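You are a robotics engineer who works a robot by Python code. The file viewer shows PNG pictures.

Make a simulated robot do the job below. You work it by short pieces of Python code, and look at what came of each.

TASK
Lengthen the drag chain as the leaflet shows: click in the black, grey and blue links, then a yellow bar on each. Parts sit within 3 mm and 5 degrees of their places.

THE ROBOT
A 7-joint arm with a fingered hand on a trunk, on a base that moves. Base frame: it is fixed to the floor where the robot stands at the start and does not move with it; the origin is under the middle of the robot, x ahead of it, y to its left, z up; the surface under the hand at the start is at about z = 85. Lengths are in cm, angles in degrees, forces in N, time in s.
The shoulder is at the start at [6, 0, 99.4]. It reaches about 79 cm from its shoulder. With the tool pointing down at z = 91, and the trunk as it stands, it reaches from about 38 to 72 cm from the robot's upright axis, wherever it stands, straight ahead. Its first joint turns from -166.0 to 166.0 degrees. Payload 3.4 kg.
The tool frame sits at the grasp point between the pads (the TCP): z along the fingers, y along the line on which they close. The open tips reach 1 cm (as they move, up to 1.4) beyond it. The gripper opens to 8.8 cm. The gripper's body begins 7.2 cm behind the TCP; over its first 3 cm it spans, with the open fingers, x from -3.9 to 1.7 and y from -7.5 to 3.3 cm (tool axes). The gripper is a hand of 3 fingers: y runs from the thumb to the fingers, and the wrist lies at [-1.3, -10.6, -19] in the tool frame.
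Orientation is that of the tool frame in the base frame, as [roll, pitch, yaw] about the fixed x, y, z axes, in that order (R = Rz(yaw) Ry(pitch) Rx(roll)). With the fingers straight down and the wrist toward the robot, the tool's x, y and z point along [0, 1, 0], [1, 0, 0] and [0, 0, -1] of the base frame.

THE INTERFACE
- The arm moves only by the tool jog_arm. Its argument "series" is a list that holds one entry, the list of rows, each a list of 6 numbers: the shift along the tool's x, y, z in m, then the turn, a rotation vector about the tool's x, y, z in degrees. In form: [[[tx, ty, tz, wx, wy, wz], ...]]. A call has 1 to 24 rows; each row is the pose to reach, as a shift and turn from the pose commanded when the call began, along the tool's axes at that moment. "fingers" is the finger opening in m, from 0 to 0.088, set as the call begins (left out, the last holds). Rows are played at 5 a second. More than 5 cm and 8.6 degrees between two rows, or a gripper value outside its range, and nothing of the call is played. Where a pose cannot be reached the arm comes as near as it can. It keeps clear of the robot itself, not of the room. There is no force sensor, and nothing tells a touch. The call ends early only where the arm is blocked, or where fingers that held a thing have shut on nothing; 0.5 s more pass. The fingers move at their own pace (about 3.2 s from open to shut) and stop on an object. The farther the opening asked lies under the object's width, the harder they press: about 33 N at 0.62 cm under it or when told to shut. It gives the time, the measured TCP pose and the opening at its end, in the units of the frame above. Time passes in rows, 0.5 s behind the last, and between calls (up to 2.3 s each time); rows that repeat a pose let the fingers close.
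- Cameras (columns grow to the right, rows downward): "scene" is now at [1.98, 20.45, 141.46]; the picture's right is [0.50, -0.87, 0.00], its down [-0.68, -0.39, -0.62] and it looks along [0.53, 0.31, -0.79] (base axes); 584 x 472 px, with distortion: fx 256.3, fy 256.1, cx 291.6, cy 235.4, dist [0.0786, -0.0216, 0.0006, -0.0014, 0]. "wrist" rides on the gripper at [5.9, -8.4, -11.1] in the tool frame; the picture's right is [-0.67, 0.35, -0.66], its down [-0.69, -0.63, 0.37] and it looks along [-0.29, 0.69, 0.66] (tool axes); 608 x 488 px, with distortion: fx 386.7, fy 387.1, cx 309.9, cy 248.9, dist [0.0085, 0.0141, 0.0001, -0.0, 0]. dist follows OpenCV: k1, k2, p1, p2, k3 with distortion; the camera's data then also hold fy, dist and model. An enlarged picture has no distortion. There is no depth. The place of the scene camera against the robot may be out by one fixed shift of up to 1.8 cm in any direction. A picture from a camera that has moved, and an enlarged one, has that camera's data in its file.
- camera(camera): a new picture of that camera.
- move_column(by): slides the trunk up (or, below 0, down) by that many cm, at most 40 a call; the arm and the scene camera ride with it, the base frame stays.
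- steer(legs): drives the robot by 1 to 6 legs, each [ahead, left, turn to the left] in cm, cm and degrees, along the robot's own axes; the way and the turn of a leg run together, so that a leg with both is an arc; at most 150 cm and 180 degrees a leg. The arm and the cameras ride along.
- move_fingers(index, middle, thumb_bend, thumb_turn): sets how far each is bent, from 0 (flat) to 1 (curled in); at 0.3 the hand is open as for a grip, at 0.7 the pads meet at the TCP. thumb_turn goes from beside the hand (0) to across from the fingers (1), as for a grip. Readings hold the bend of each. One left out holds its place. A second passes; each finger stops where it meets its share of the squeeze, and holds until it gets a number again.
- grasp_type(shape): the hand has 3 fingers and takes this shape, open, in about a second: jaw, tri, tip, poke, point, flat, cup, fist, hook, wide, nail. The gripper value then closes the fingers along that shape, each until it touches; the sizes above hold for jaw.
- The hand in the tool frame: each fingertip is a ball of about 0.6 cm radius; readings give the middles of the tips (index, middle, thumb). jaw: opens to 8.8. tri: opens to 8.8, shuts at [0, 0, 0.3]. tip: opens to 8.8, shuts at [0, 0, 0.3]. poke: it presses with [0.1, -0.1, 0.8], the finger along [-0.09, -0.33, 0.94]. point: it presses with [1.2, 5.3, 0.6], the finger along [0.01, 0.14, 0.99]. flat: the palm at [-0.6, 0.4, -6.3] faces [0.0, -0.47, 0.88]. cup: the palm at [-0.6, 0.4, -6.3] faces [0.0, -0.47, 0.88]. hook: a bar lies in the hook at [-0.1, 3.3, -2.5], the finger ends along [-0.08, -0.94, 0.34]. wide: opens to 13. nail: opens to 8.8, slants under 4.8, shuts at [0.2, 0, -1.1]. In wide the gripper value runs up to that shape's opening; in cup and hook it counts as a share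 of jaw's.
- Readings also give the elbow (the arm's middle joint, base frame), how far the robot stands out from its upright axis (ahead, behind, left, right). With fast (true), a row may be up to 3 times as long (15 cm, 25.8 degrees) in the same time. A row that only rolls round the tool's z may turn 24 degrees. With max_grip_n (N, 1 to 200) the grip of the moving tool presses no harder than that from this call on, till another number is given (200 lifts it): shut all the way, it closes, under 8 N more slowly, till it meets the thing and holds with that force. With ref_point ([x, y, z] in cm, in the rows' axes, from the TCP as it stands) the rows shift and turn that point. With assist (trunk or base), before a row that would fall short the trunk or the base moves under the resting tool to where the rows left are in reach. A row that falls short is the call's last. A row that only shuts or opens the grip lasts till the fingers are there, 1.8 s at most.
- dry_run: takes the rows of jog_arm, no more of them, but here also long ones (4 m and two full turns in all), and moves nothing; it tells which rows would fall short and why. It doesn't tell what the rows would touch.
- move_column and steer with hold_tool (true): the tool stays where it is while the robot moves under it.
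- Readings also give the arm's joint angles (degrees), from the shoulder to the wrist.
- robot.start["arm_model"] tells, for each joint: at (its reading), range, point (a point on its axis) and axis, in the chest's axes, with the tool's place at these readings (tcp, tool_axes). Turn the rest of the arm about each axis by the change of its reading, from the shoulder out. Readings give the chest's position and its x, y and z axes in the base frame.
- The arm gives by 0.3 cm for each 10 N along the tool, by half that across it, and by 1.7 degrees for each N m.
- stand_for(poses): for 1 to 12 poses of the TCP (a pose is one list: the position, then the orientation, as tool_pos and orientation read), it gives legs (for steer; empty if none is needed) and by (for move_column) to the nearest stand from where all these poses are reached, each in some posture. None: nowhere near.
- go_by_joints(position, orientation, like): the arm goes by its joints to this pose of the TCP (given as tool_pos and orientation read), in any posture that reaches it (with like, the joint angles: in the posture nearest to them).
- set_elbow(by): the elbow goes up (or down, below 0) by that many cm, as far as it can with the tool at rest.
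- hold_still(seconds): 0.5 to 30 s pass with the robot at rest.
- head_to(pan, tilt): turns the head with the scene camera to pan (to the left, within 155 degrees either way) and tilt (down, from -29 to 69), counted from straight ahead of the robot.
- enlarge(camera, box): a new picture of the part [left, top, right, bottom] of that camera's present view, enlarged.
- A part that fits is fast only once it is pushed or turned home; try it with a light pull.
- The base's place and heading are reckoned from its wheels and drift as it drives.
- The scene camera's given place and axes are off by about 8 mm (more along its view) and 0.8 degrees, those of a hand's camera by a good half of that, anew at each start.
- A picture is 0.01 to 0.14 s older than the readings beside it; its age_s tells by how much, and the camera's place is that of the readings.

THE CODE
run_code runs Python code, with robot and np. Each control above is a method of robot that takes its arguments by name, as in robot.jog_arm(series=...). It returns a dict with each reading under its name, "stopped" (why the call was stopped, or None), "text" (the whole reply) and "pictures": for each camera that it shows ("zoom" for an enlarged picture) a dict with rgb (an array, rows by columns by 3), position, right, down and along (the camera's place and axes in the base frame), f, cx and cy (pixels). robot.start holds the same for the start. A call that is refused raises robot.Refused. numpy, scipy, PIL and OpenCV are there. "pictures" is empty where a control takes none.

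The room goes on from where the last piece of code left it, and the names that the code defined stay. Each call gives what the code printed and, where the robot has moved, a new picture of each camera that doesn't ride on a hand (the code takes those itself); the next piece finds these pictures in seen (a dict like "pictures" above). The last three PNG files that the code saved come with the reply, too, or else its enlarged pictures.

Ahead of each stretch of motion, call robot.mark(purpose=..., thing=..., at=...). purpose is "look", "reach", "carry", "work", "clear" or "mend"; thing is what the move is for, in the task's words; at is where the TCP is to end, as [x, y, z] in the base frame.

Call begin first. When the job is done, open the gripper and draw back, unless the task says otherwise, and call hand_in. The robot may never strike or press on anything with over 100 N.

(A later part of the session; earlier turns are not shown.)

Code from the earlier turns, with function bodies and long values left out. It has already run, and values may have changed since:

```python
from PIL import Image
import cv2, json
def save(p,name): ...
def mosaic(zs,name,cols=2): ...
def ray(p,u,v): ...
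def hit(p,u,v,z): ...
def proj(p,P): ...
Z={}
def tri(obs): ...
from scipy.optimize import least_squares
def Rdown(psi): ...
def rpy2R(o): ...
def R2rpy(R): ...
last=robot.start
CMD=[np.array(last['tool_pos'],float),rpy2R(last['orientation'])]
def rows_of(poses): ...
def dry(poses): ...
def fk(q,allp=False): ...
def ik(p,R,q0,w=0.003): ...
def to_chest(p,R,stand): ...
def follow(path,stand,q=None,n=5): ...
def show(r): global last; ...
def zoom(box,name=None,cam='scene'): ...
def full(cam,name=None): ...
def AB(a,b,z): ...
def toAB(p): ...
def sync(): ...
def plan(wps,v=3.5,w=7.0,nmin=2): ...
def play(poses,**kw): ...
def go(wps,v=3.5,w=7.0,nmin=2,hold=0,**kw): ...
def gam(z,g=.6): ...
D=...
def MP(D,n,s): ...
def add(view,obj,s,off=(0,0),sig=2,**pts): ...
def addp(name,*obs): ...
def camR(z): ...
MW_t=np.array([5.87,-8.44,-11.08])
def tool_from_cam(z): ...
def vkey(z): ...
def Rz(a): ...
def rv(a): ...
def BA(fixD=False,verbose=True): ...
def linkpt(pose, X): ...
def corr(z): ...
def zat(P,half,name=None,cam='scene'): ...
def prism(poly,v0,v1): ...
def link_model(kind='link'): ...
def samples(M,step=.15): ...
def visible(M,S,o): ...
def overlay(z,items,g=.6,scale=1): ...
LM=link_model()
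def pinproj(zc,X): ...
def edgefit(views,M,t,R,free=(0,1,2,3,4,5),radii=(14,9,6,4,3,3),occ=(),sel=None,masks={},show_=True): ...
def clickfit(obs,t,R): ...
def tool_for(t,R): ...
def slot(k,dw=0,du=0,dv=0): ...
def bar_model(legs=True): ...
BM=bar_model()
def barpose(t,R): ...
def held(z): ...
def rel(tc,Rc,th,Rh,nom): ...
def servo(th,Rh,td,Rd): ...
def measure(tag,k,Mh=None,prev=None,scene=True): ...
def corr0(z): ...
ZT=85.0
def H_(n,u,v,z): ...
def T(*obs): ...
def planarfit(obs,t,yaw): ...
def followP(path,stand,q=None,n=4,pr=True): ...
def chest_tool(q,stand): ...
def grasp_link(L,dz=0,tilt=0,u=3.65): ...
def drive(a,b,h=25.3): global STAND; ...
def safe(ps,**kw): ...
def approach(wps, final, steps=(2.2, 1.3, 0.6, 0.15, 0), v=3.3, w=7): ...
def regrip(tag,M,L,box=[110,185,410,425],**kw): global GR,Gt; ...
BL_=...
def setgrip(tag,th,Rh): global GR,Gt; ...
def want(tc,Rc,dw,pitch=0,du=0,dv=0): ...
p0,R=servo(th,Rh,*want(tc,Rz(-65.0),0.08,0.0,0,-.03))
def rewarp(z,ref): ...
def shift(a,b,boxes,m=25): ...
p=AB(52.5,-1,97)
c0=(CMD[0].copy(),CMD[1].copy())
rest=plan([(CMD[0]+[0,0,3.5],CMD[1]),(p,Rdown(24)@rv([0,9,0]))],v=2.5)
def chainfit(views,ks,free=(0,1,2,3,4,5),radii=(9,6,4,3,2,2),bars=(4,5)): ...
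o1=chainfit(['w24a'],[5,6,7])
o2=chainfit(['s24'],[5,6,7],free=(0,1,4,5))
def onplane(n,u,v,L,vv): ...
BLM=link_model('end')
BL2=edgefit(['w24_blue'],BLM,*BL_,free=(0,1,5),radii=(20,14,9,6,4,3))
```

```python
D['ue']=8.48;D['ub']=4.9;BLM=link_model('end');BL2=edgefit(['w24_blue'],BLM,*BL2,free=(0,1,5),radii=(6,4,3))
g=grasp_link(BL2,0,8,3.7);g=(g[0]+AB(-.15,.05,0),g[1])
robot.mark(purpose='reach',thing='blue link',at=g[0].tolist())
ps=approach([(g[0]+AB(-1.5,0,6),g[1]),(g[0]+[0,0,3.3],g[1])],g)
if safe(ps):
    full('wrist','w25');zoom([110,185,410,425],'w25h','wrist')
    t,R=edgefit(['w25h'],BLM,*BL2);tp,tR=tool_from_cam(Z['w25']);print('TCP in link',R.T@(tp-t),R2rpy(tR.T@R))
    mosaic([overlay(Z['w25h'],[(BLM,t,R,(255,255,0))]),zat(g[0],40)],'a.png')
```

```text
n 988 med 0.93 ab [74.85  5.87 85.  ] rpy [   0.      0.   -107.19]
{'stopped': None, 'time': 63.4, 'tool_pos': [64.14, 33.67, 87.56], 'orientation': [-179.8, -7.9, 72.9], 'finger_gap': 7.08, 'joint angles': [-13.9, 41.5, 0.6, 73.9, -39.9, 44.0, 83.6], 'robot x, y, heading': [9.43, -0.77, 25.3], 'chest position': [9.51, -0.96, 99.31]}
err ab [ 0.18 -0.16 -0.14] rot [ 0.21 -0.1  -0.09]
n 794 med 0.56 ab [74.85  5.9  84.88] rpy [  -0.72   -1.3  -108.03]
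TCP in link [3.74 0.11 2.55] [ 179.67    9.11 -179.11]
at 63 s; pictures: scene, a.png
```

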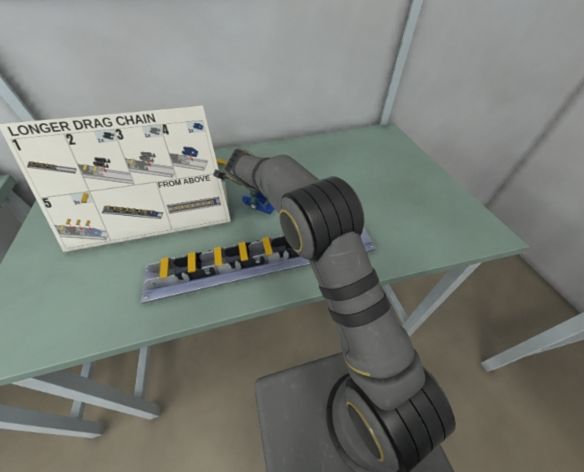

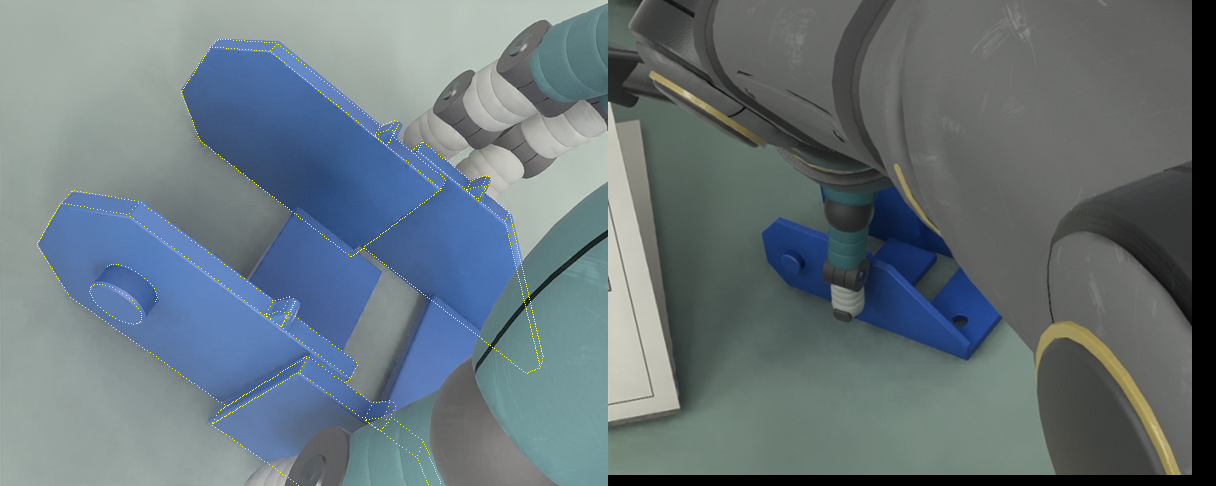

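```python
BL2=(t,R)
play([tuple(CMD)]*2,fingers=0.044,max_grip_n=30);print(last['fingertips'])
i1=regrip('w26',BLM,BL2)
L7=(AB(51.87,-3.79,85.76),Rz(-65.6));L6=(AB(51.95,2.2,85.76),Rz(-65.3))
ft=np.array(last['fingertips'])
if 5.8<ft[0,1]-ft[2,1]<6.6:
    p1,R1=tool_for(L7[0]+L7[1]@[D['P'],0,4.7],Rz(-65.0)@rv([-.5,0,0]));p1=p1+AB(-.15,.08,0);a1=toAB(p1)
    robot.mark(purpose='carry',thing='blue link',at=p1.tolist())
    r=safe(plan([(CMD[0]+AB(-.3,0,3),CMD[1]),(AB(67,-1.5,95),CMD[1]@rv([0,0,-10])),(p1+AB(2,1,2.5),R1),(p1,R1)]))
    if r: th,Rh,tc,Rc=measure('w27',8,BLM,prev=L7)
```

```text
{'stopped': None, 'time': 65.0, 'tool_pos': [64.14, 33.68, 87.56], 'orientation': [-179.8, -7.9, 72.9], 'finger_gap': 4.34, 'joint angles': [-13.9, 41.5, 0.6, 73.9, -39.9, 44.0, 83.6], 'robot x, y, heading': [9.43, -0.77, 25.3], 'chest position': [9.52, -0.95, 99.31]}
err ab [ 0.18 -0.15 -0.14] rot [ 0.21 -0.1  -0.09]
[[0.55, 2.88, 0.28], [-0.89, 2.89, 0.37], [-0.04, -3.17, 0.26]]
n 786 med 0.51 ab [74.89  5.93 85.01] rpy [  -0.72   -0.28 -107.72]
in tool [ 3.35 -0.08  2.98] [ 179.62    8.1  -179.42]
{'stopped': None, 'time': 68.9, 'tool_pos': [52.6, 9.91, 92.81], 'orientation': [-179.8, -8.3, 115.2], 'finger_gap': 4.64, 'joint angles': [31.1, -3.0, 6.0, 126.1, 42.7, 32.3, -53.9], 'robot x, y, heading': [9.43, -0.77, 25.3], 'chest position': [9.48, -1.01, 99.31]}
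err ab [ 0.07 -0.03 -0.13] rot [0.11 0.2  0.36]
n 1301 med 0.48 ab [51.71 -9.72 90.32] rpy [ -1.18   0.93 -66.  ]
n 2204 med 0.72 ab [52.01 -3.74 85.7 ] rpy [  0.59   0.02 -66.1 ]
PIN offset [-0.03 -0.06  4.62] rot [-1.77  0.91  0.11]
in tool [ 3.35 -0.08  3.01] [ 179.21    7.22 -178.76]
at 69 s; pictures: scene, a.png
```

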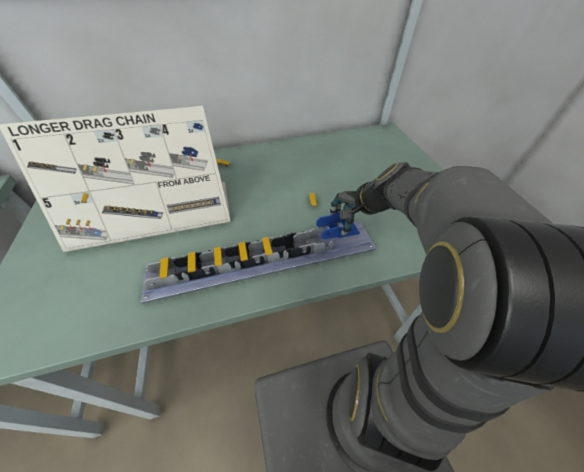

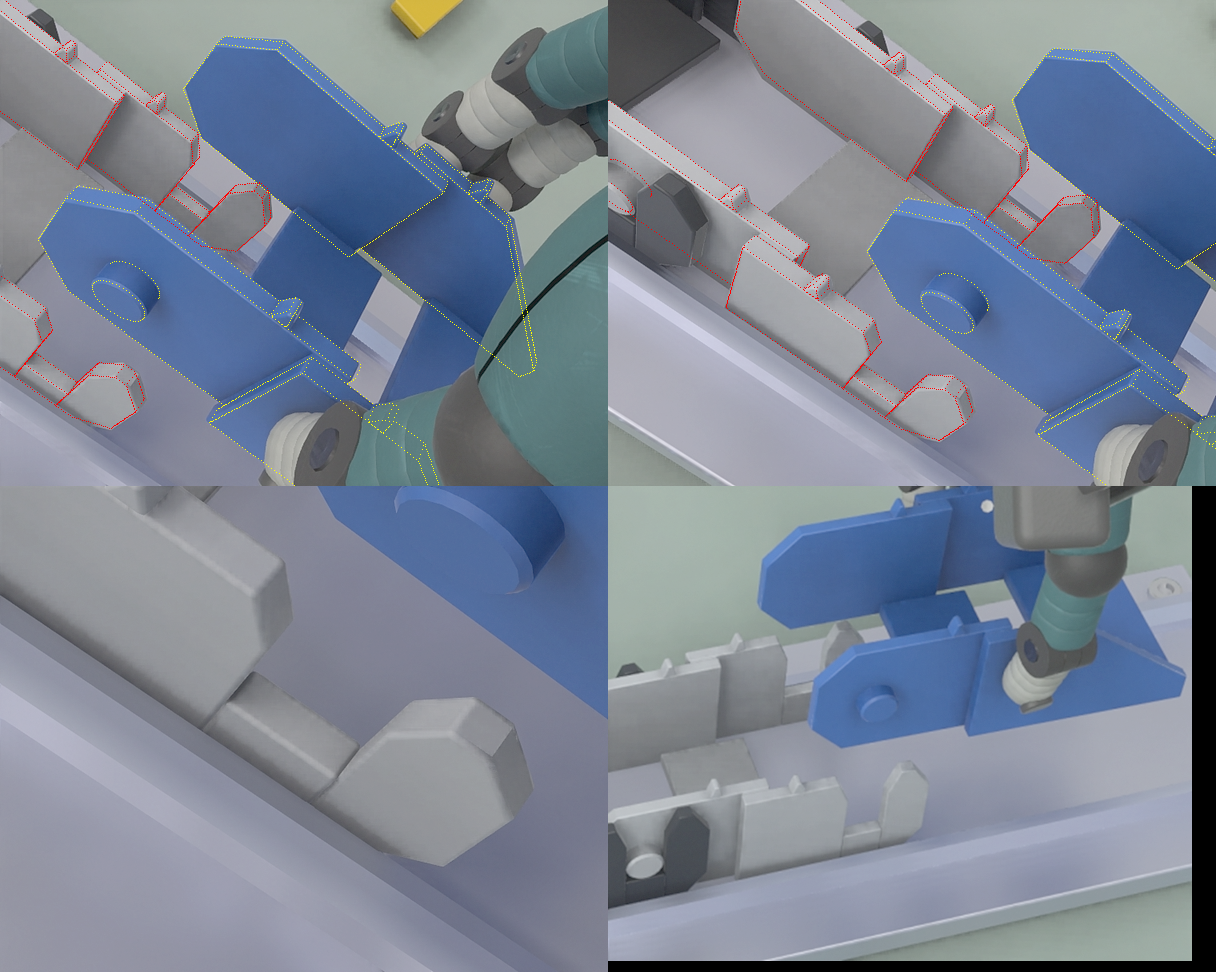

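```python
import inspect,io,contextlib
def multifit(views,M,t,R,n=8,amp=.12,**kw):
    best=None;rng=np.random.default_rng(1);res=[]
    for i in range(n):
        b=io.StringIO()
        with contextlib.redirect_stdout(b): o=edgefit(views,M,t+(rng.normal(0,amp,3)*[k in kw.get('free',(0,1,2)) for k in range(3)] if i else 0),R,**kw)
        s_=b.getvalue().split();sc=float(s_[1])/(float(s_[3])+.7);res.append((sc,b.getvalue().strip(),o))
    res.sort(key=lambda r:-r[0]);print(res[0][1]);print('   2nd',res[1][1]);return res[0][2]
tc,Rc=multifit(['w27h','w27c'],LM,AB(51.92,-3.76,85.75),Rz(-65.7)@rv([-.7,0,0]),occ=[(BLM,th,Rh),(LM,*L6)],radii=(9,6,4,3,2,2))
print('PIN offset',Rz(-65.7).T@(th+Rh@[0,0,D['H']/2]-tc-Rc@[D['P'],0,D['H']/2]))
mosaic([overlay(Z['w27c'],[(LM,tc,Rc,(255,0,0))],scale=2)],'a.png',1)
```

```text
n 1964 med 0.5 ab [52.02 -3.74 85.7 ] rpy [  0.7   -0.09 -66.12]
   2nd n 1964 med 0.5 ab [52.02 -3.74 85.7 ] rpy [  0.71  -0.1  -66.12]
PIN offset [-0.03 -0.11  4.61]
at 69 s; pictures: a.png
```

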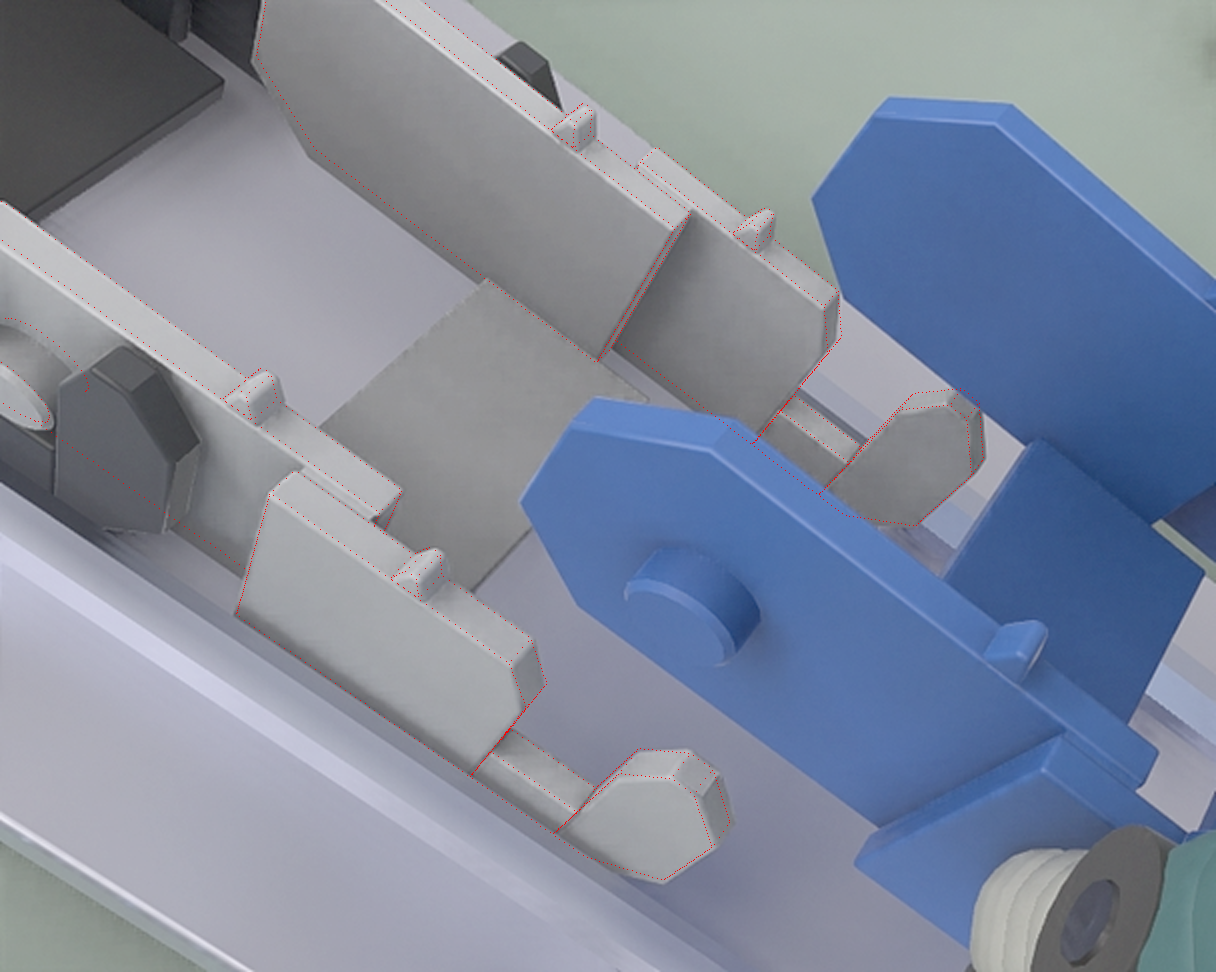

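```python
setgrip('w27',th,Rh)
pin=tc+Rc@[D['P']-.03,0,D['H']/2];Rd=Rz(-65.2)@rv([-.6,-.3,0])
p0,R=servo(th,Rh,pin-Rd@[0,0,D['H']/2],Rd);print(toAB(p0))
robot.mark(purpose='carry',thing='blue link',at=(p0+[0,0,1.6]).tolist())
play([(p0+[0,0,d],R) for d in(4.3,3.9,3.5,3.0,2.5,2.0,1.6)])
th,Rh,tc,Rc=measure('w28',8,BLM,prev=(tc,Rc))
```

```text
[ 51.87 -13.47  88.41]
{'stopped': None, 'time': 70.7, 'tool_pos': [52.55, 10.02, 89.79], 'orientation': [179.5, -7.0, 116.3], 'finger_gap': 4.63, 'joint angles': [30.3, 0.2, 5.7, 129.0, 50.4, 27.1, -64.3], 'robot x, y, heading': [9.43, -0.77, 25.3], 'chest position': [9.49, -1.01, 99.31]}
err ab [-0.08  0.08 -0.22] rot [-0.    0.14  0.13]
n 1222 med 0.54 ab [51.65 -9.93 87.3 ] rpy [ -0.59  -0.08 -64.72]
n 1658 med 0.5 ab [51.84 -3.95 85.72] rpy [ -0.74   0.15 -65.93]
PIN offset [-0.06 -0.09  1.59] rot [ 0.15 -0.24  1.21]
in tool [ 3.4  -0.11  2.99] [ 179.05    7.02 -179.06]
at 71 s; pictures: scene, a.png
```

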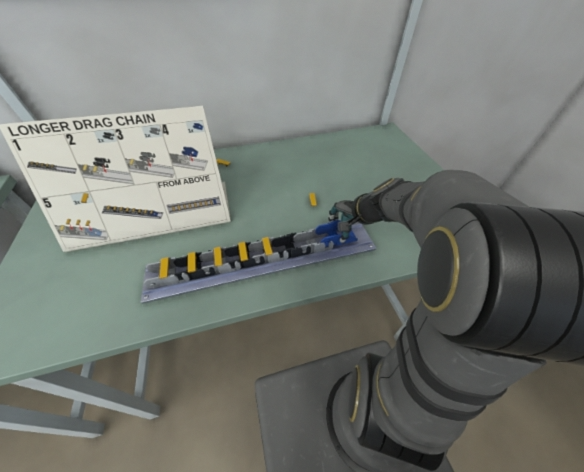

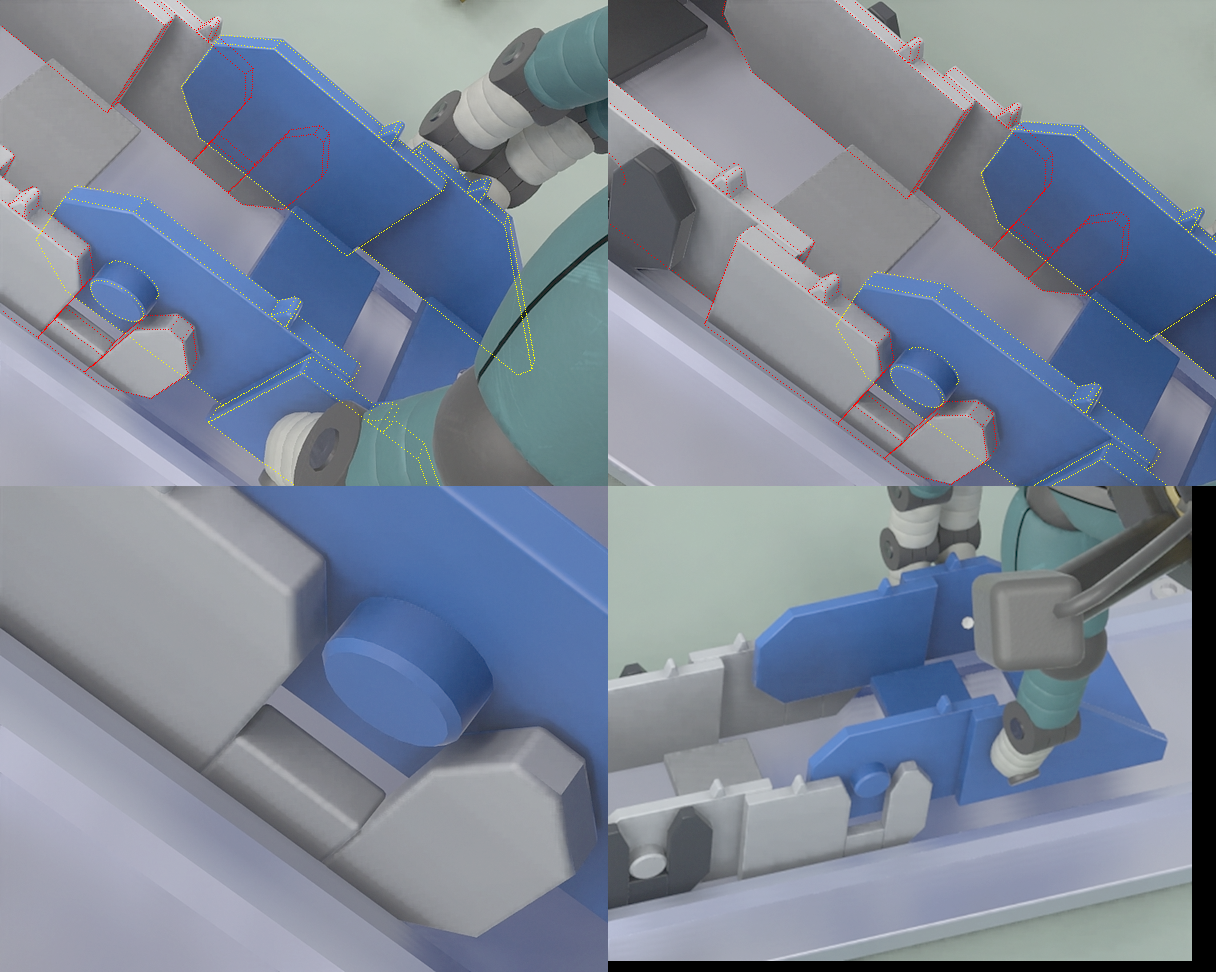

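```python
setgrip('w28',th,Rh)
pin=th+Rh@[0,0,D['H']/2];Q=Rz(-.4)
p0=pin+Q@(CMD[0]-pin)+AB(.05,0,-1.57);R=Q@CMD[1]
robot.mark(purpose='work',thing='blue link',at=p0.tolist())
play([(p0+[0,0,d],R) for d in(1.25,.85,.45,.15,-.1,-.3,-.45)])
print(last['fingertips'])
th,Rh,tc,Rc=measure('w29',8,BLM,prev=(tc,Rc));zat(slot(7,1.7,3,0)[0],48,'s29');
```

```text
{'stopped': None, 'time': 72.4, 'tool_pos': [52.86, 9.9, 88.17], 'orientation': [179.4, -7.0, 115.8], 'finger_gap': 4.67, 'joint angles': [30.3, 2.6, 5.9, 129.8, 55.3, 24.5, -69.4], 'robot x, y, heading': [9.43, -0.76, 25.3], 'chest position': [9.32, -0.85, 99.31]}
err ab [ 0.12 -0.16  0.18] rot [-0.11  0.14  0.23]
[[0.55, 2.73, 0.35], [-0.85, 2.72, 0.36], [0.01, -3.35, 0.2]]
n 1132 med 0.48 ab [51.81 -9.77 85.76] rpy [ -0.6   -0.58 -65.09]
n 1352 med 0.5 ab [51.9  -3.73 85.81] rpy [ -0.79   0.08 -65.94]
PIN offset [-0.01  0.03 -0.04] rot [ 0.2  -0.67  0.84]
in tool [ 3.42 -0.18  2.96] [ 178.87    7.49 -179.18]
at 72 s; pictures: scene, a.png
```

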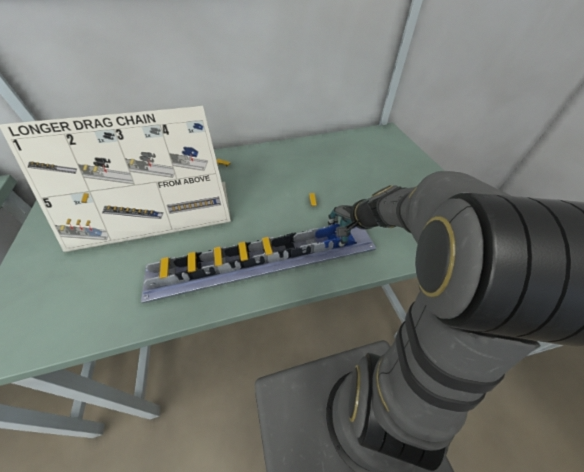

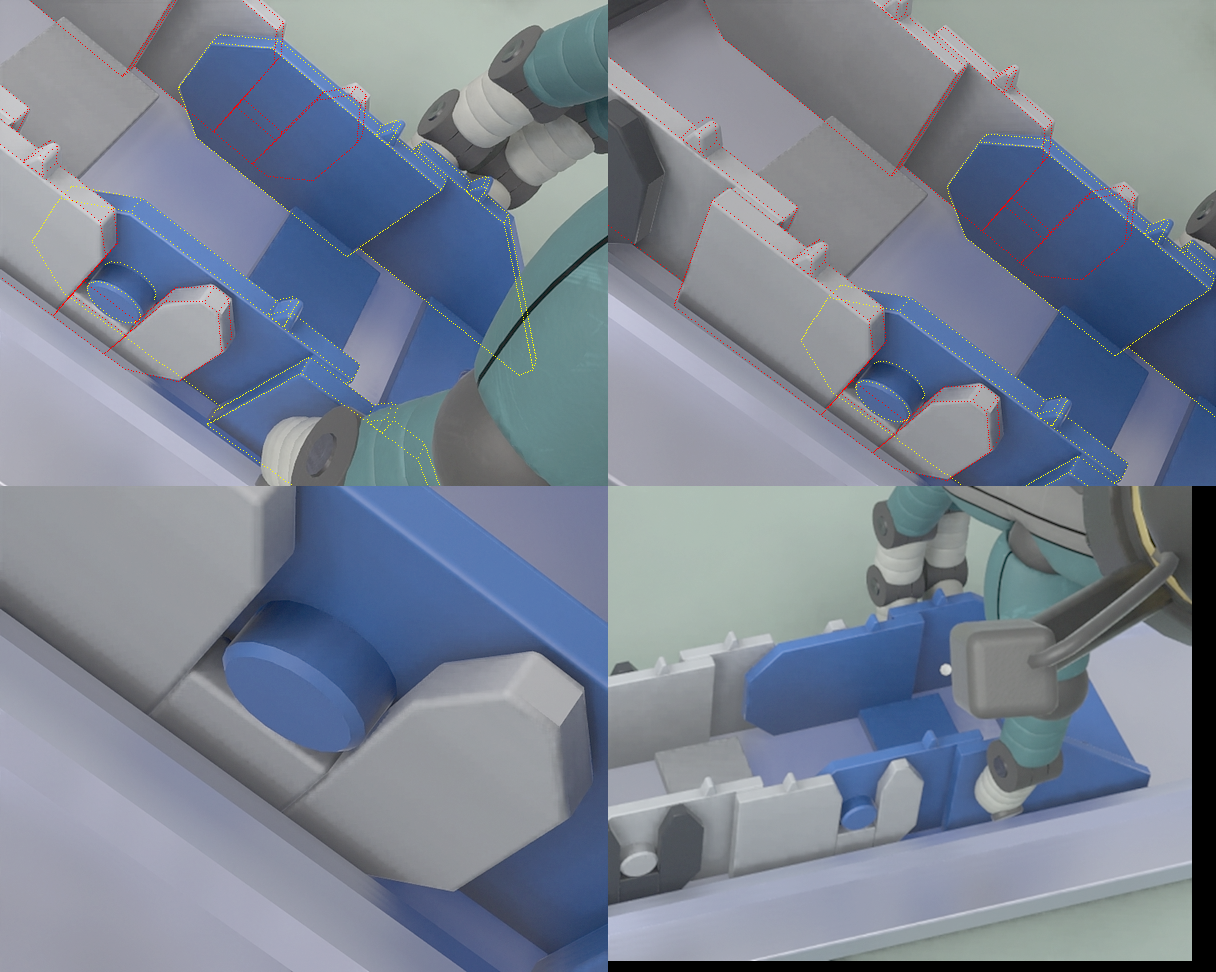

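```python
pt=p0+AB(-.12,.22,-.06)
robot.mark(purpose='work',thing='blue link',at=pt.tolist())
play([(p0+AB(-.1,0,-.25),R),(p0+AB(-.12,.1,-.08),R),(pt,R)])
print(last['fingertips'])
th,Rh,tc,Rc=measure('w30',8,BLM,prev=(tc,Rc));zat(slot(7,1.7,3,0)[0],48,'s30');
A2,B2=shift('w29p','w30p',dict(block=(140,150,215,250),block2=(270,270,340,335),tip=(420,160,600,400),pin=(235,130,370,255)),m=40)
A,B=shift('w29s','w30s',dict(black=(30,320,110,400),grey=(130,290,230,380),blue=(140,130,310,240),blueend=(490,245,545,300)))
mosaic([A2,B2,gam(Z['s29']),rewarp(Z['s30'],Z['s29'])],'a.png')
```

```text
{'stopped': None, 'time': 73.3, 'tool_pos': [52.76, 10.09, 88.31], 'orientation': [179.5, -7.1, 115.8], 'finger_gap': 4.67, 'joint angles': [30.1, 2.0, 5.9, 130.1, 54.5, 24.6, -68.4], 'robot x, y, heading': [9.43, -0.77, 25.3], 'chest position': [9.37, -0.95, 99.27]}
err ab [ 0.23 -0.17 -0.07] rot [-0.01  0.24  0.23]
[[0.47, 2.82, 0.31], [-1.05, 2.8, 0.25], [-0.01, -3.32, 0.2]]
n 1157 med 0.5 ab [51.72 -9.7  85.77] rpy [ -0.62  -0.59 -65.19]
n 1195 med 0.54 ab [51.99 -3.66 85.73] rpy [  0.76   0.04 -65.88]
PIN offset [-0.01 -0.11  0.05] rot [-1.37 -0.63  0.69]
in tool [ 3.34 -0.12  3.04] [ 178.99    7.54 -179.11]
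block 13.25 3.0 0.99
block2 11.25 1.75 0.99
tip 8.0 4.0 0.99
pin 12.0 4.0 0.99
black -0.75 0.75 1.0
grey -0.75 0.75 0.99
blue -0.5 0.5 1.0
blueend 0.25 0.75 1.0
at 73 s; pictures: scene, a.png
```

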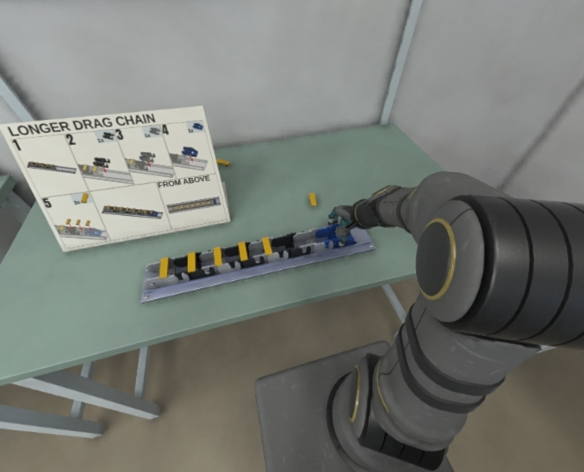

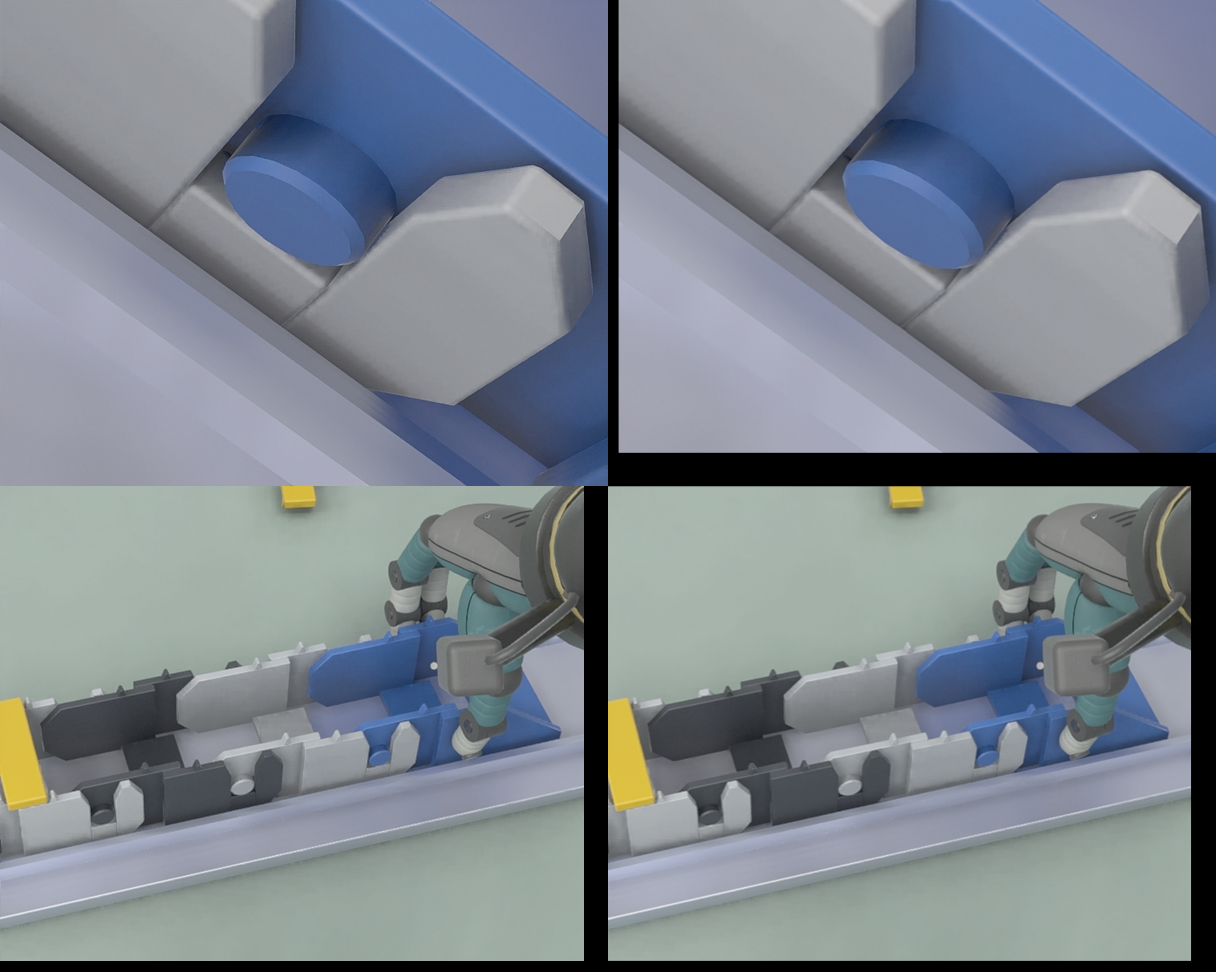

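```python
L8=(AB(51.8,-9.77,85.77),Rz(-65.1));L7=(AB(51.89,-3.77,85.77),Rz(-65.8))
ca=toAB(last['chest position'])
def RB(x,y,z): return AB(ca[0]+x,ca[1]+y,z)
def dr(poses):
    try: return robot.dry_run(series=[rows_of(poses)])['text']
    except robot.Refused as e: return 'REFUSED '+str(e)
Rb=Rdown(25.3)@rv([100,0,0]);print(toAB(Rb[:,2]),toAB(Rb[:,1]))
for zz in (60,):
    poses=[(RB(50,0,95),Rdown(25.3)),(RB(45,0,75),Rdown(25.3)@rv([50,0,0]))]+[(RB(x,0,zz),Rb) for x in range(30,-6,-2)]
    print(zz,dr(poses))
```

```text
[-0.98  0.    0.17] [-0.17  0.   -0.98]
60 every row is in reach
fingertips at the last pose, as now bent (base frame): [[4.9, -2.4, 57.3], [5.6, -3.8, 57.3], [6.2, -2.4, 63.3]]
at 73 s; pictures: scene
```

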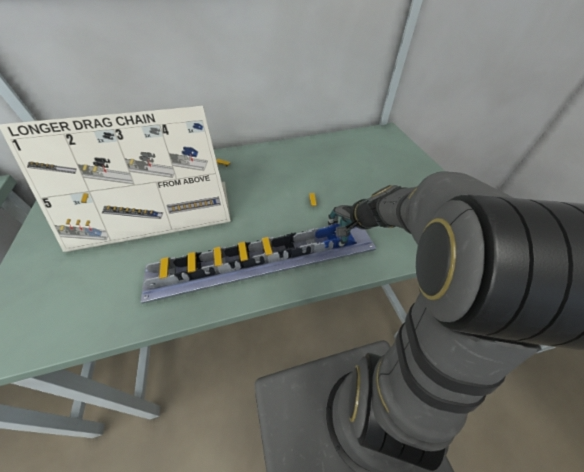

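```python
for zz,xs in ((60,range(10,-26,-2)),(70,range(24,-16,-2)),(74,range(24,-16,-2)),(78,range(30,-6,-2)),(82,range(30,-6,-2)),(90,range(30,-6,-2)),(50,range(24,-16,-2))):
    poses=[(RB(50,0,95),Rdown(25.3)),(RB(45,0,75),Rdown(25.3)@rv([50,0,0]))]+[(RB(x,0,zz),Rb) for x in xs]
    print(zz,list(xs)[0],dr(poses).split('\n')[0])
```

```text
60 10 would fall short: row 11, 12, 13, 14, 15, 16, 17, 18, 19, 20 (row 11: the arm would meet the robot's body; short by 1.8 cm and 0.0 degrees; no clear posture reaches the last pose from here; it does with the base 0.0 cm ahead and 20.0 to the left; with assist the robot looks for a place from which the rows are in reach)
70 24 would fall short: row 12, 13, 14, 15, 16, 17, 18, 19, 20, 21, 22 (row 12: the arm would meet the robot's body; short by 1.9 cm and 0.0 degrees; no clear posture reaches the last pose from here; it does with the base 0.0 cm ahead and 20.0 to the left; with assist the robot looks for a place from which the rows are in reach)
74 24 would fall short: row 7, 8, 9, 10, 11, 12, 13, 14, 15, 16, 17, 18, 19, 20, 21, 22 (row 7: the arm would meet the robot's body; short by 2.3 cm and 0.0 degrees; no clear posture reaches the last pose from here; it does with the base 0.0 cm ahead and 20.0 to the left; with assist the robot looks for a place from which the rows are in reach)
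78 30 would fall short: row 9, 10, 11, 12, 13, 14, 15, 16, 17, 18, 19, 20 (row 9: the arm would meet the robot's body; short by 1.5 cm and 0.0 degrees; the last pose is in reach with the trunk moved by -35.0 cm; with assist the robot looks for a place from which the rows are in reach)
82 30 would fall short: row 9, 10, 11, 12, 13, 14, 15, 16, 17, 18, 19, 20 (row 9: the arm would meet the robot's body; short by 1.5 cm and 0.0 degrees; the last pose is in reach with the trunk moved by -35.0 cm; with assist the robot looks for a place from which the rows are in reach)
90 30 would fall short: row 12, 13, 14, 15, 16, 17, 18, 19, 20 (row 12: the arm would meet the robot's body; short by 2.4 cm and 0.0 degrees; the last pose is in reach with the trunk moved by -25.0 cm; with assist the robot looks for a place from which the rows are in reach)
50 24 would fall short: row 3, 20, 21, 22 (row 3: joint 2 at its end (1 is at the shoulder); short by 0.6 cm and 1.0 degrees; no clear posture reaches the last pose from here; it does with the base -7.1 cm ahead and 7.1 to the left; with assist the robot looks for a place from which the rows are in reach)
at 73 s; pictures: scene
```

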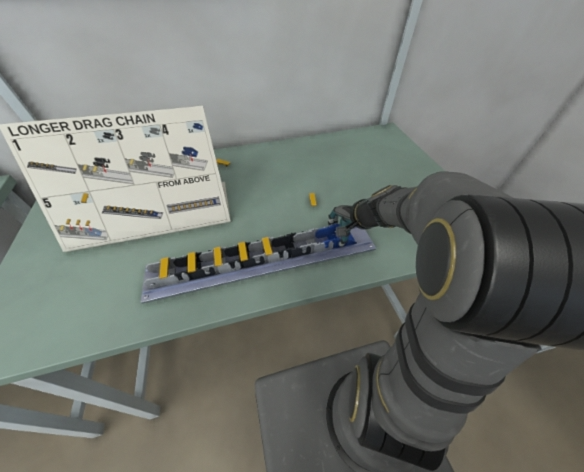

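```python
import re
def first_short(txt):
    m=re.search(r'\(row (\d+): ([^;]*); short by ([\d.]+) cm',txt);return (int(m.group(1)),m.group(2),float(m.group(3))) if m else None
Ru=Rdown(25.3)@rv([150,0,0]);print(toAB(Ru[:,2]),[toAB(Ru@np.array(f)) for f in last['fingertips']],toAB(Ru@[-1.3,-10.6,-19]),toAB(Ru@MW_t))
for x,y in ((10,0),(4,0),(0,0),(-2,0),(8,12),(0,12),(4,6),(4,-5)):
    zs=np.arange(64,84,1.)
    poses=[(RB(50,0,95),Rdown(25.3)),(RB(45,0,75),Rdown(25.3)@rv([50,0,0])),(RB(25,y,62),Rb),(RB(x,y,63),Ru)]+[(RB(x,y,z),Ru) for z in zs]
    t_=dr(poses);f=first_short(t_);print(x,y,f, (zs[f[0]-5]-f[2]) if f and f[0]>4 else t_[:100])
```

```text
[-0.5   0.    0.87] [array([-2.6 ,  0.47, -1.14]), array([-2.55, -1.05, -1.18]), array([ 2.78, -0.01,  1.83])] [ 18.68  -1.3  -11.15] [12.85  5.87 -5.38]
10 0 (4, 'joint 2 at its end (1 is at the shoulder)', 1.0) would fall short: row 4, 14, 15, 16, 17, 18, 19, 20, 21, 22, 23, 24 (row 4: joint 2 at its end (1 is
4 0 (4, 'joint 2 at its end (1 is at the shoulder)', 1.3) would fall short: row 4, 5, 14, 15, 16, 17, 18, 19, 20, 21, 22, 23, 24 (row 4: joint 2 at its end (1
0 0 (4, 'joint 2 at its end (1 is at the shoulder)', 2.2) would fall short: row 4, 5, 14, 15, 16, 17, 18, 19, 20, 21, 22, 23, 24 (row 4: joint 2 at its end (1
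-2 0 (4, 'joint 2 at its end (1 is at the shoulder)', 2.9) would fall short: row 4, 5, 6, 14, 15, 16, 17, 18, 19, 20, 21, 22, 23, 24 (row 4: joint 2 at its end
8 12 (4, 'joint 2 at its end (1 is at the shoulder)', 1.2) would fall short: row 4, 14, 15, 16, 17, 18, 19, 20, 21, 22, 23, 24 (row 4: joint 2 at its end (1 is
0 12 (4, 'joint 2 at its end (1 is at the shoulder)', 1.7) would fall short: row 4, 5, 14, 15, 16, 17, 18, 19, 20, 21, 22, 23, 24 (row 4: joint 2 at its end (1
4 6 (4, 'joint 2 at its end (1 is at the shoulder)', 1.2) would fall short: row 4, 14, 15, 16, 17, 18, 19, 20, 21, 22, 23, 24 (row 4: joint 2 at its end (1 is
4 -5 (4, 'joint 2 at its end (1 is at the shoulder)', 1.2) would fall short: row 4, 14, 15, 16, 17, 18, 19, 20, 21, 22, 23, 24 (row 4: joint 2 at its end (1 is
at 73 s; pictures: scene
```

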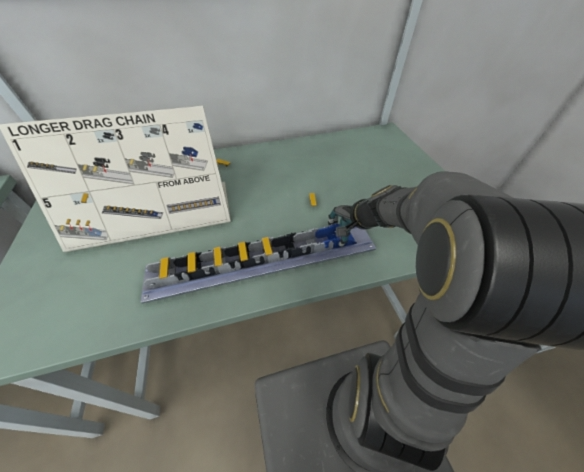

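```python
def onb(n,u,v,b):
    o,d=ray(corr0(Z[n]),u,v);o,d=toAB(o),toAB(d);return o+d*(b-o[1])/d[1]
print('support edge',onb('w1_bars',228,416,13.1),onb('w1_bars',68,249,13.1),onb('w24',251,53,13.),onb('w24',212,17,13.),onb('w2_bars',707-608,270,13.1))
print('front edge',onb('w24',143,123,13.1),onb('w24',221,0,13.1),onb('w2',496,0,13.2))
def arm_spheres(q,stand):
    p,R,J=fk(q,True);Rh=Rz(stand[2]);o=np.array([stand[0],stand[1],stand[3]]);p=Rh@p+o;R=Rh@R;J=J@Rh.T+o
    S=[(p+R@np.array(c,float),r_,n) for c,r_,n in [((6.1,-8.9,-11.6),2.0,'cam'),((3.3,-8.2,-13.2),1.6,'bracket'),((-1.3,-5.2,-11.8),3.6,'flange'),((-1.3,-7.5,-14.9),3.9,'flange2'),((-1.3,-10.6,-19),5.2,'wrist'),((-1.1,-2.5,-9),3.,'palm'),((-1,1,-7),2.6,'palm2'),((0,-3,-5),1.6,'thumb')]]
    for t in np.linspace(0,.85,7): S.append((J[4]*(1-t)+J[5]*t,4.3,'forearm'))
    S.append((J[3],6.5,'elbow'))
    return S
def nowstand():
    c=last['chest position'];ax=np.array(last['chest axes']);return (c[0],c[1],np.degrees(np.arctan2(ax[0][1],ax[0][0])),c[2])
z=zoom([315,140,475,270],'s30arm');zc=corr(z);im=cv2.resize(gam(z),None,fx=2,fy=2)
for c,r_,n in arm_spheres(np.array(last['joint angles']),nowstand()):
    u,v=pinproj(zc,c[None])[0];cv2.circle(im,(int(2*u),int(2*v)),int(2*zc['f']*r_/((c-zc['position'])@zc['along'])),(255,0,0),1)
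Image.fromarray(im).save('a.png')
```

```text
support edge [86.06 13.1  85.46] [73.36 13.1  96.97] [86.65 13.   84.98] [71.86 13.   93.4 ] [69.59 13.1  94.78]
front edge [67.13 13.1  85.6 ] [72.53 13.1  94.45] [ 78.85  13.2  107.98]
at 73 s; pictures: a.png
```

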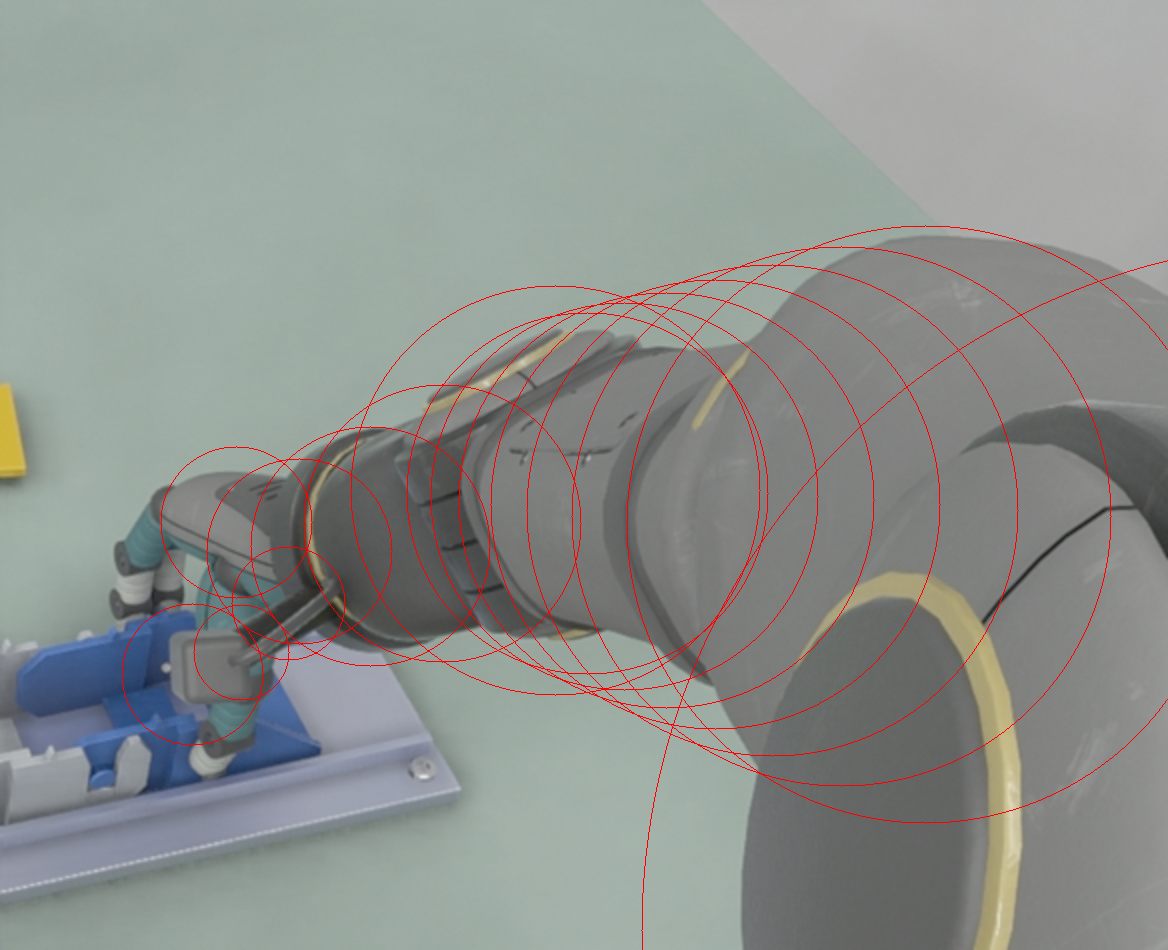

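```python
def d_leaf(c):
    c=toAB(c);A=np.array([67.2,85.3]);B=np.array([82.9,111.3]);x=np.array([c[0],c[2]]);t=np.clip((x-A)@(B-A)/((B-A)@(B-A)),0,1)
    return np.hypot(np.linalg.norm(x-A-t*(B-A)),max(0,13.0-c[1]))-.3
def arm_spheres(q,stand):
    p,R,J=fk(q,True);Rh=Rz(stand[2]);o=np.array([stand[0],stand[1],stand[3]]);p=Rh@p+o;R=Rh@R;J=J@Rh.T+o
    S=[(p+R@np.array(c,float),r_,n) for c,r_,n in [((6.1,-8.9,-11.6),2.2,'cam'),((3.3,-8.2,-13.2),1.6,'bracket'),((-1.3,-5.2,-11.8),3.6,'flange'),((-1.3,-7.5,-14.9),3.7,'flange2'),((-1.3,-10.6,-19),4.6,'wrist'),((-1.1,-2.5,-9),3.,'palm'),((-1,1,-7),2.6,'palm2'),((0,-3,-5),1.6,'thumb'),((0,0,0),3,'tips')]]
    for t in np.linspace(0,.85,7): S.append((J[4]*(1-t)+J[5]*t,4.3-t*.7,'forearm'))
    S.append((J[3],6.5,'elbow'))
    return S
def clear(q,st): return min((round(d_leaf(c)-r_,1),n) for c,r_,n in arm_spheres(q,st))
qs=np.array([0,70,0,35,0,50,0.])
for a in (30,):
  for b in (-5,-14,-22):
    for th_,ph in ((0,15),(0,25),(10,10),(10,15),(10,20),(15,10),(15,15),(20,10),(25,5)):
        st=(*AB(a,b,0)[:2],25.3,111.6);R=Rdown(42+25.3)@rv([0,th_,0])@rv([-ph,0,0])
        q,e=ik(*to_chest(AB(94.8,22.5,86.5),R,st),qs)
        print(a,b,th_,ph,q.round(0),round(e,1),clear(q,st),toAB(AB(94.8,22.5,86.5)+R@[-1.3,-10.6,-19]))
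for b in (-5,-14,-22):
    for th_ in (0,8):
        st=(*AB(30,b,0)[:2],25.3,111.6);R=Rdown(47+25.3)@rv([0,th_,0]);q,e=ik(*to_chest(AB(96.6,12.5,86.5),R,st),qs);print('bar2',b,th_,q.round(0),round(e,1),clear(q,st))
print('leg',H_('s11',486,393,0),H_('s24f',398,340,0),H_('s3',412,327,0))
```

```text
30 -5 0 15 [  2.  72.  38.  65. -18.   5. -27.] 0.0 (np.float64(0.7), 'forearm') [ 84.41  11.39 102.11]
30 -5 0 25 [  9.  75.  44.  72. -37.  -8. -17.] 0.0 (np.float64(1.9), 'wrist') [82.56  9.73 99.24]
30 -5 10 10 [  1.  77.  38.  52.  -2.  21. -38.] 0.0 (np.float64(2.3), 'forearm') [ 87.41  10.18 102.89]
30 -5 10 15 [  7.  78.  47.  59. -10.  14. -38.] 0.0 (np.float64(3.3), 'forearm') [ 86.21   9.39 101.65]
30 -5 10 20 [ 12.  82.  54.  64. -19.   7. -37.] 0.0 (np.float64(3.8), 'wrist') [ 85.08   8.7  100.29]
30 -5 15 10 [  1.  79.  39.  48.   3.  26. -42.] 0.0 (np.float64(3.5), 'forearm') [ 88.35   9.13 102.46]
30 -5 15 15 [  8.  81.  49.  55.  -4.  18. -43.] 0.0 (np.float64(4.4), 'forearm') [ 87.08   8.42 101.24]
30 -5 20 10 [  1.  82.  39.  43.   9.  31. -44.] 0.0 (np.float64(4.7), 'forearm') [ 89.27   8.11 101.91]
30 -5 25 5 [-10.  92.  27.  14.  20.  51. -39.] 0.2 (np.float64(4.2), 'forearm') [ 91.6    7.8  102.27]
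30 -14 0 15 [-17.  78.  25.  44.  -9.  11. -22.] 0.0 (np.float64(0.7), 'forearm') [ 84.41  11.39 102.11]
30 -14 0 25 [-10.  78.  33.  56. -25.  -6. -14.] 0.0 (np.float64(1.9), 'wrist') [82.56  9.73 99.24]
30 -14 10 10 [-21.  89.  22.  19.   9.  32. -30.] 0.0 (np.float64(2.2), 'forearm') [ 87.41  10.18 102.89]
30 -14 10 15 [-13.  83.  35.  38.   0.  18. -33.] 0.0 (np.float64(3.2), 'forearm') [ 86.21   9.39 101.65]
30 -14 10 20 [ -7.  84.  45.  46. -10.   9. -32.] 0.0 (np.float64(3.8), 'wrist') [ 85.08   8.7  100.29]
30 -14 15 10 [-21.  92.  23.  14.  14.  35. -32.] 0.3 (np.float64(3.4), 'forearm') [ 88.35   9.13 102.46]
30 -14 15 15 [-13.  86.  36.  33.   7.  22. -37.] 0.0 (np.float64(4.3), 'forearm') [ 87.08   8.42 101.24]
30 -14 20 10 [-19.  93.  26.  14.  17.  37. -34.] 0.7 (np.float64(4.5), 'forearm') [ 89.27   8.11 101.91]
30 -14 25 5 [-19.  93.  26.  14.  18.  40. -32.] 2.0 (np.float64(5.1), 'forearm') [ 91.6    7.8  102.27]
30 -22 0 15 [-34.  93.  11.  14.   1.  19. -15.] 1.7 (np.float64(0.5), 'wrist') [ 84.41  11.39 102.11]
30 -22 0 25 [-31.  95.  22.  14.   1.  10. -27.] 0.2 (np.float64(1.8), 'wrist') [82.56  9.73 99.24]
30 -22 10 10 [-31.  92.  17.  14.   7.  24. -19.] 2.9 (np.float64(2.1), 'wrist') [ 87.41  10.18 102.89]
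30 -22 10 15 [-30.  94.  21.  14.   8.  21. -24.] 2.0 (np.float64(2.6), 'wrist') [ 86.21   9.39 101.65]
30 -22 10 20 [-29.  95.  26.  14.   9.  17. -30.] 1.2 (np.float64(3.1), 'wrist') [ 85.08   8.7  100.29]
30 -22 15 10 [-29.  93.  21.  14.  10.  25. -23.] 3.1 (np.float64(3.2), 'wrist') [ 88.35   9.13 102.46]
30 -22 15 15 [-28.  94.  25.  14.  11.  22. -27.] 2.2 (np.float64(3.7), 'wrist') [ 87.08   8.42 101.24]
30 -22 20 10 [-27.  94.  25.  14.  13.  26. -26.] 3.3 (np.float64(3.8), 'cam') [ 89.27   8.11 101.91]
30 -22 25 5 [-26.  93.  25.  14.  16.  30. -24.] 4.5 (np.float64(3.5), 'cam') [ 91.6    7.8  102.27]
bar2 -5 0 [  2.  74.  27.  45.   0.  35. -47.] 0.0 (np.float64(7.4), 'forearm')
bar2 -5 8 [ -1.  82.  25.  29.   9.  48. -50.] 0.0 (np.float64(8.5), 'cam')
bar2 -14 0 [-15.  86.  16.  19.   6.  44. -38.] 0.0 (np.float64(7.4), 'cam')
bar2 -14 8 [-14.  89.  19.  14.  11.  48. -40.] 0.9 (np.float64(7.8), 'cam')
bar2 -22 0 [-24.  89.  13.  14.   4.  38. -29.] 2.0 (np.float64(6.3), 'cam')
bar2 -22 8 [-21.  90.  17.  14.   9.  40. -32.] 2.7 (np.float64(6.8), 'cam')
leg [ 21.83 -87.98   0.  ] [ 42.54 -55.37   0.  ] [ 42.49 -55.26   0.  ]
at 73 s; pictures: none, as the robot has not moved
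```

```python
def bar_model(hl=.85,v0=1.55,v1=1.85,wl=.7,w=.8,L=2.68,T_=.45):
    return [prism([(-w,0),(-w,T_),(w,T_),(w,0)],-L,L)]+[prism([(-wl,-hl),(-wl,0),(wl,0),(wl,-hl)],s_*v0,s_*v1) for s_ in(-1,1)]
def ymask(z):
    h=cv2.cvtColor(cv2.GaussianBlur(z['rgb'],(0,0),.7),cv2.COLOR_RGB2HSV);return (h[...,0]>12)&(h[...,0]<32)&(h[...,1]>140)
def silh(zc,M,t,R,shape,ss=2):
    m=np.zeros((shape[0]*ss,shape[1]*ss),np.uint8)
    for V,N,E in M: cv2.fillConvexPoly(m,np.round(cv2.convexHull(((pinproj(zc,t+V@R.T)+.5)*ss-.5).astype(np.float32))*16).astype(np.int32),255,cv2.LINE_AA,4)
    return cv2.resize(m,shape[1::-1],interpolation=cv2.INTER_AREA)/255.
from scipy.optimize import minimize
names=['w24_bar2','s11_bar2','w2_bars','w1_bars'];Ms=[ymask(Z[n]).astype(float) for n in names];Ms[3][:150]=0;ZC=[corr(Z[n]) for n in names]
def cost(x):
    M=bar_model(*x[:4],T_=x[4]);return np.concatenate([cv2.GaussianBlur(silh(zc,M,AB(x[6+2*i],x[7+2*i],ZT+x[0]),Rz(x[5]*10),m.shape)-m,(0,0),SB)[::3,::3].ravel() for i,(zc,m) in enumerate(zip(ZC,Ms))])
x0=[.85,1.55,1.85,.7,.45,(47-90+25.3)/10]
for zc,m in zip(ZC,Ms):
    v,u=np.nonzero(m);x0+=list(toAB(hit(zc,u.mean(),v.mean(),86.0))[:2])
def numjac(f,h=.02):
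    def J(x):
        return np.stack([(f(x+h*e)-f(x-h*e))/(2*h) for e in np.eye(len(x))],1)
    return J
for SB in(4,1.5): x0=least_squares(cost,x0,jac=numjac(cost),max_nfev=15).x
print(x0)
BMl=bar_model(*x0[:4],T_=x0[4]);BARP=x0.copy()
mosaic([overlay(Z[n],[(BMl,AB(x0[6+2*i],x0[7+2*i],ZT+x0[0]),Rz(x0[5]*10),(255,0,0))]) for i,n in enumerate(names)],'a.png')
```

```text
[ 0.82  1.53  1.83  0.75  0.37 -1.63 96.83 12.23 96.63 12.44 96.62 12.69 96.76 12.62]
at 73 s; pictures: a.png
```

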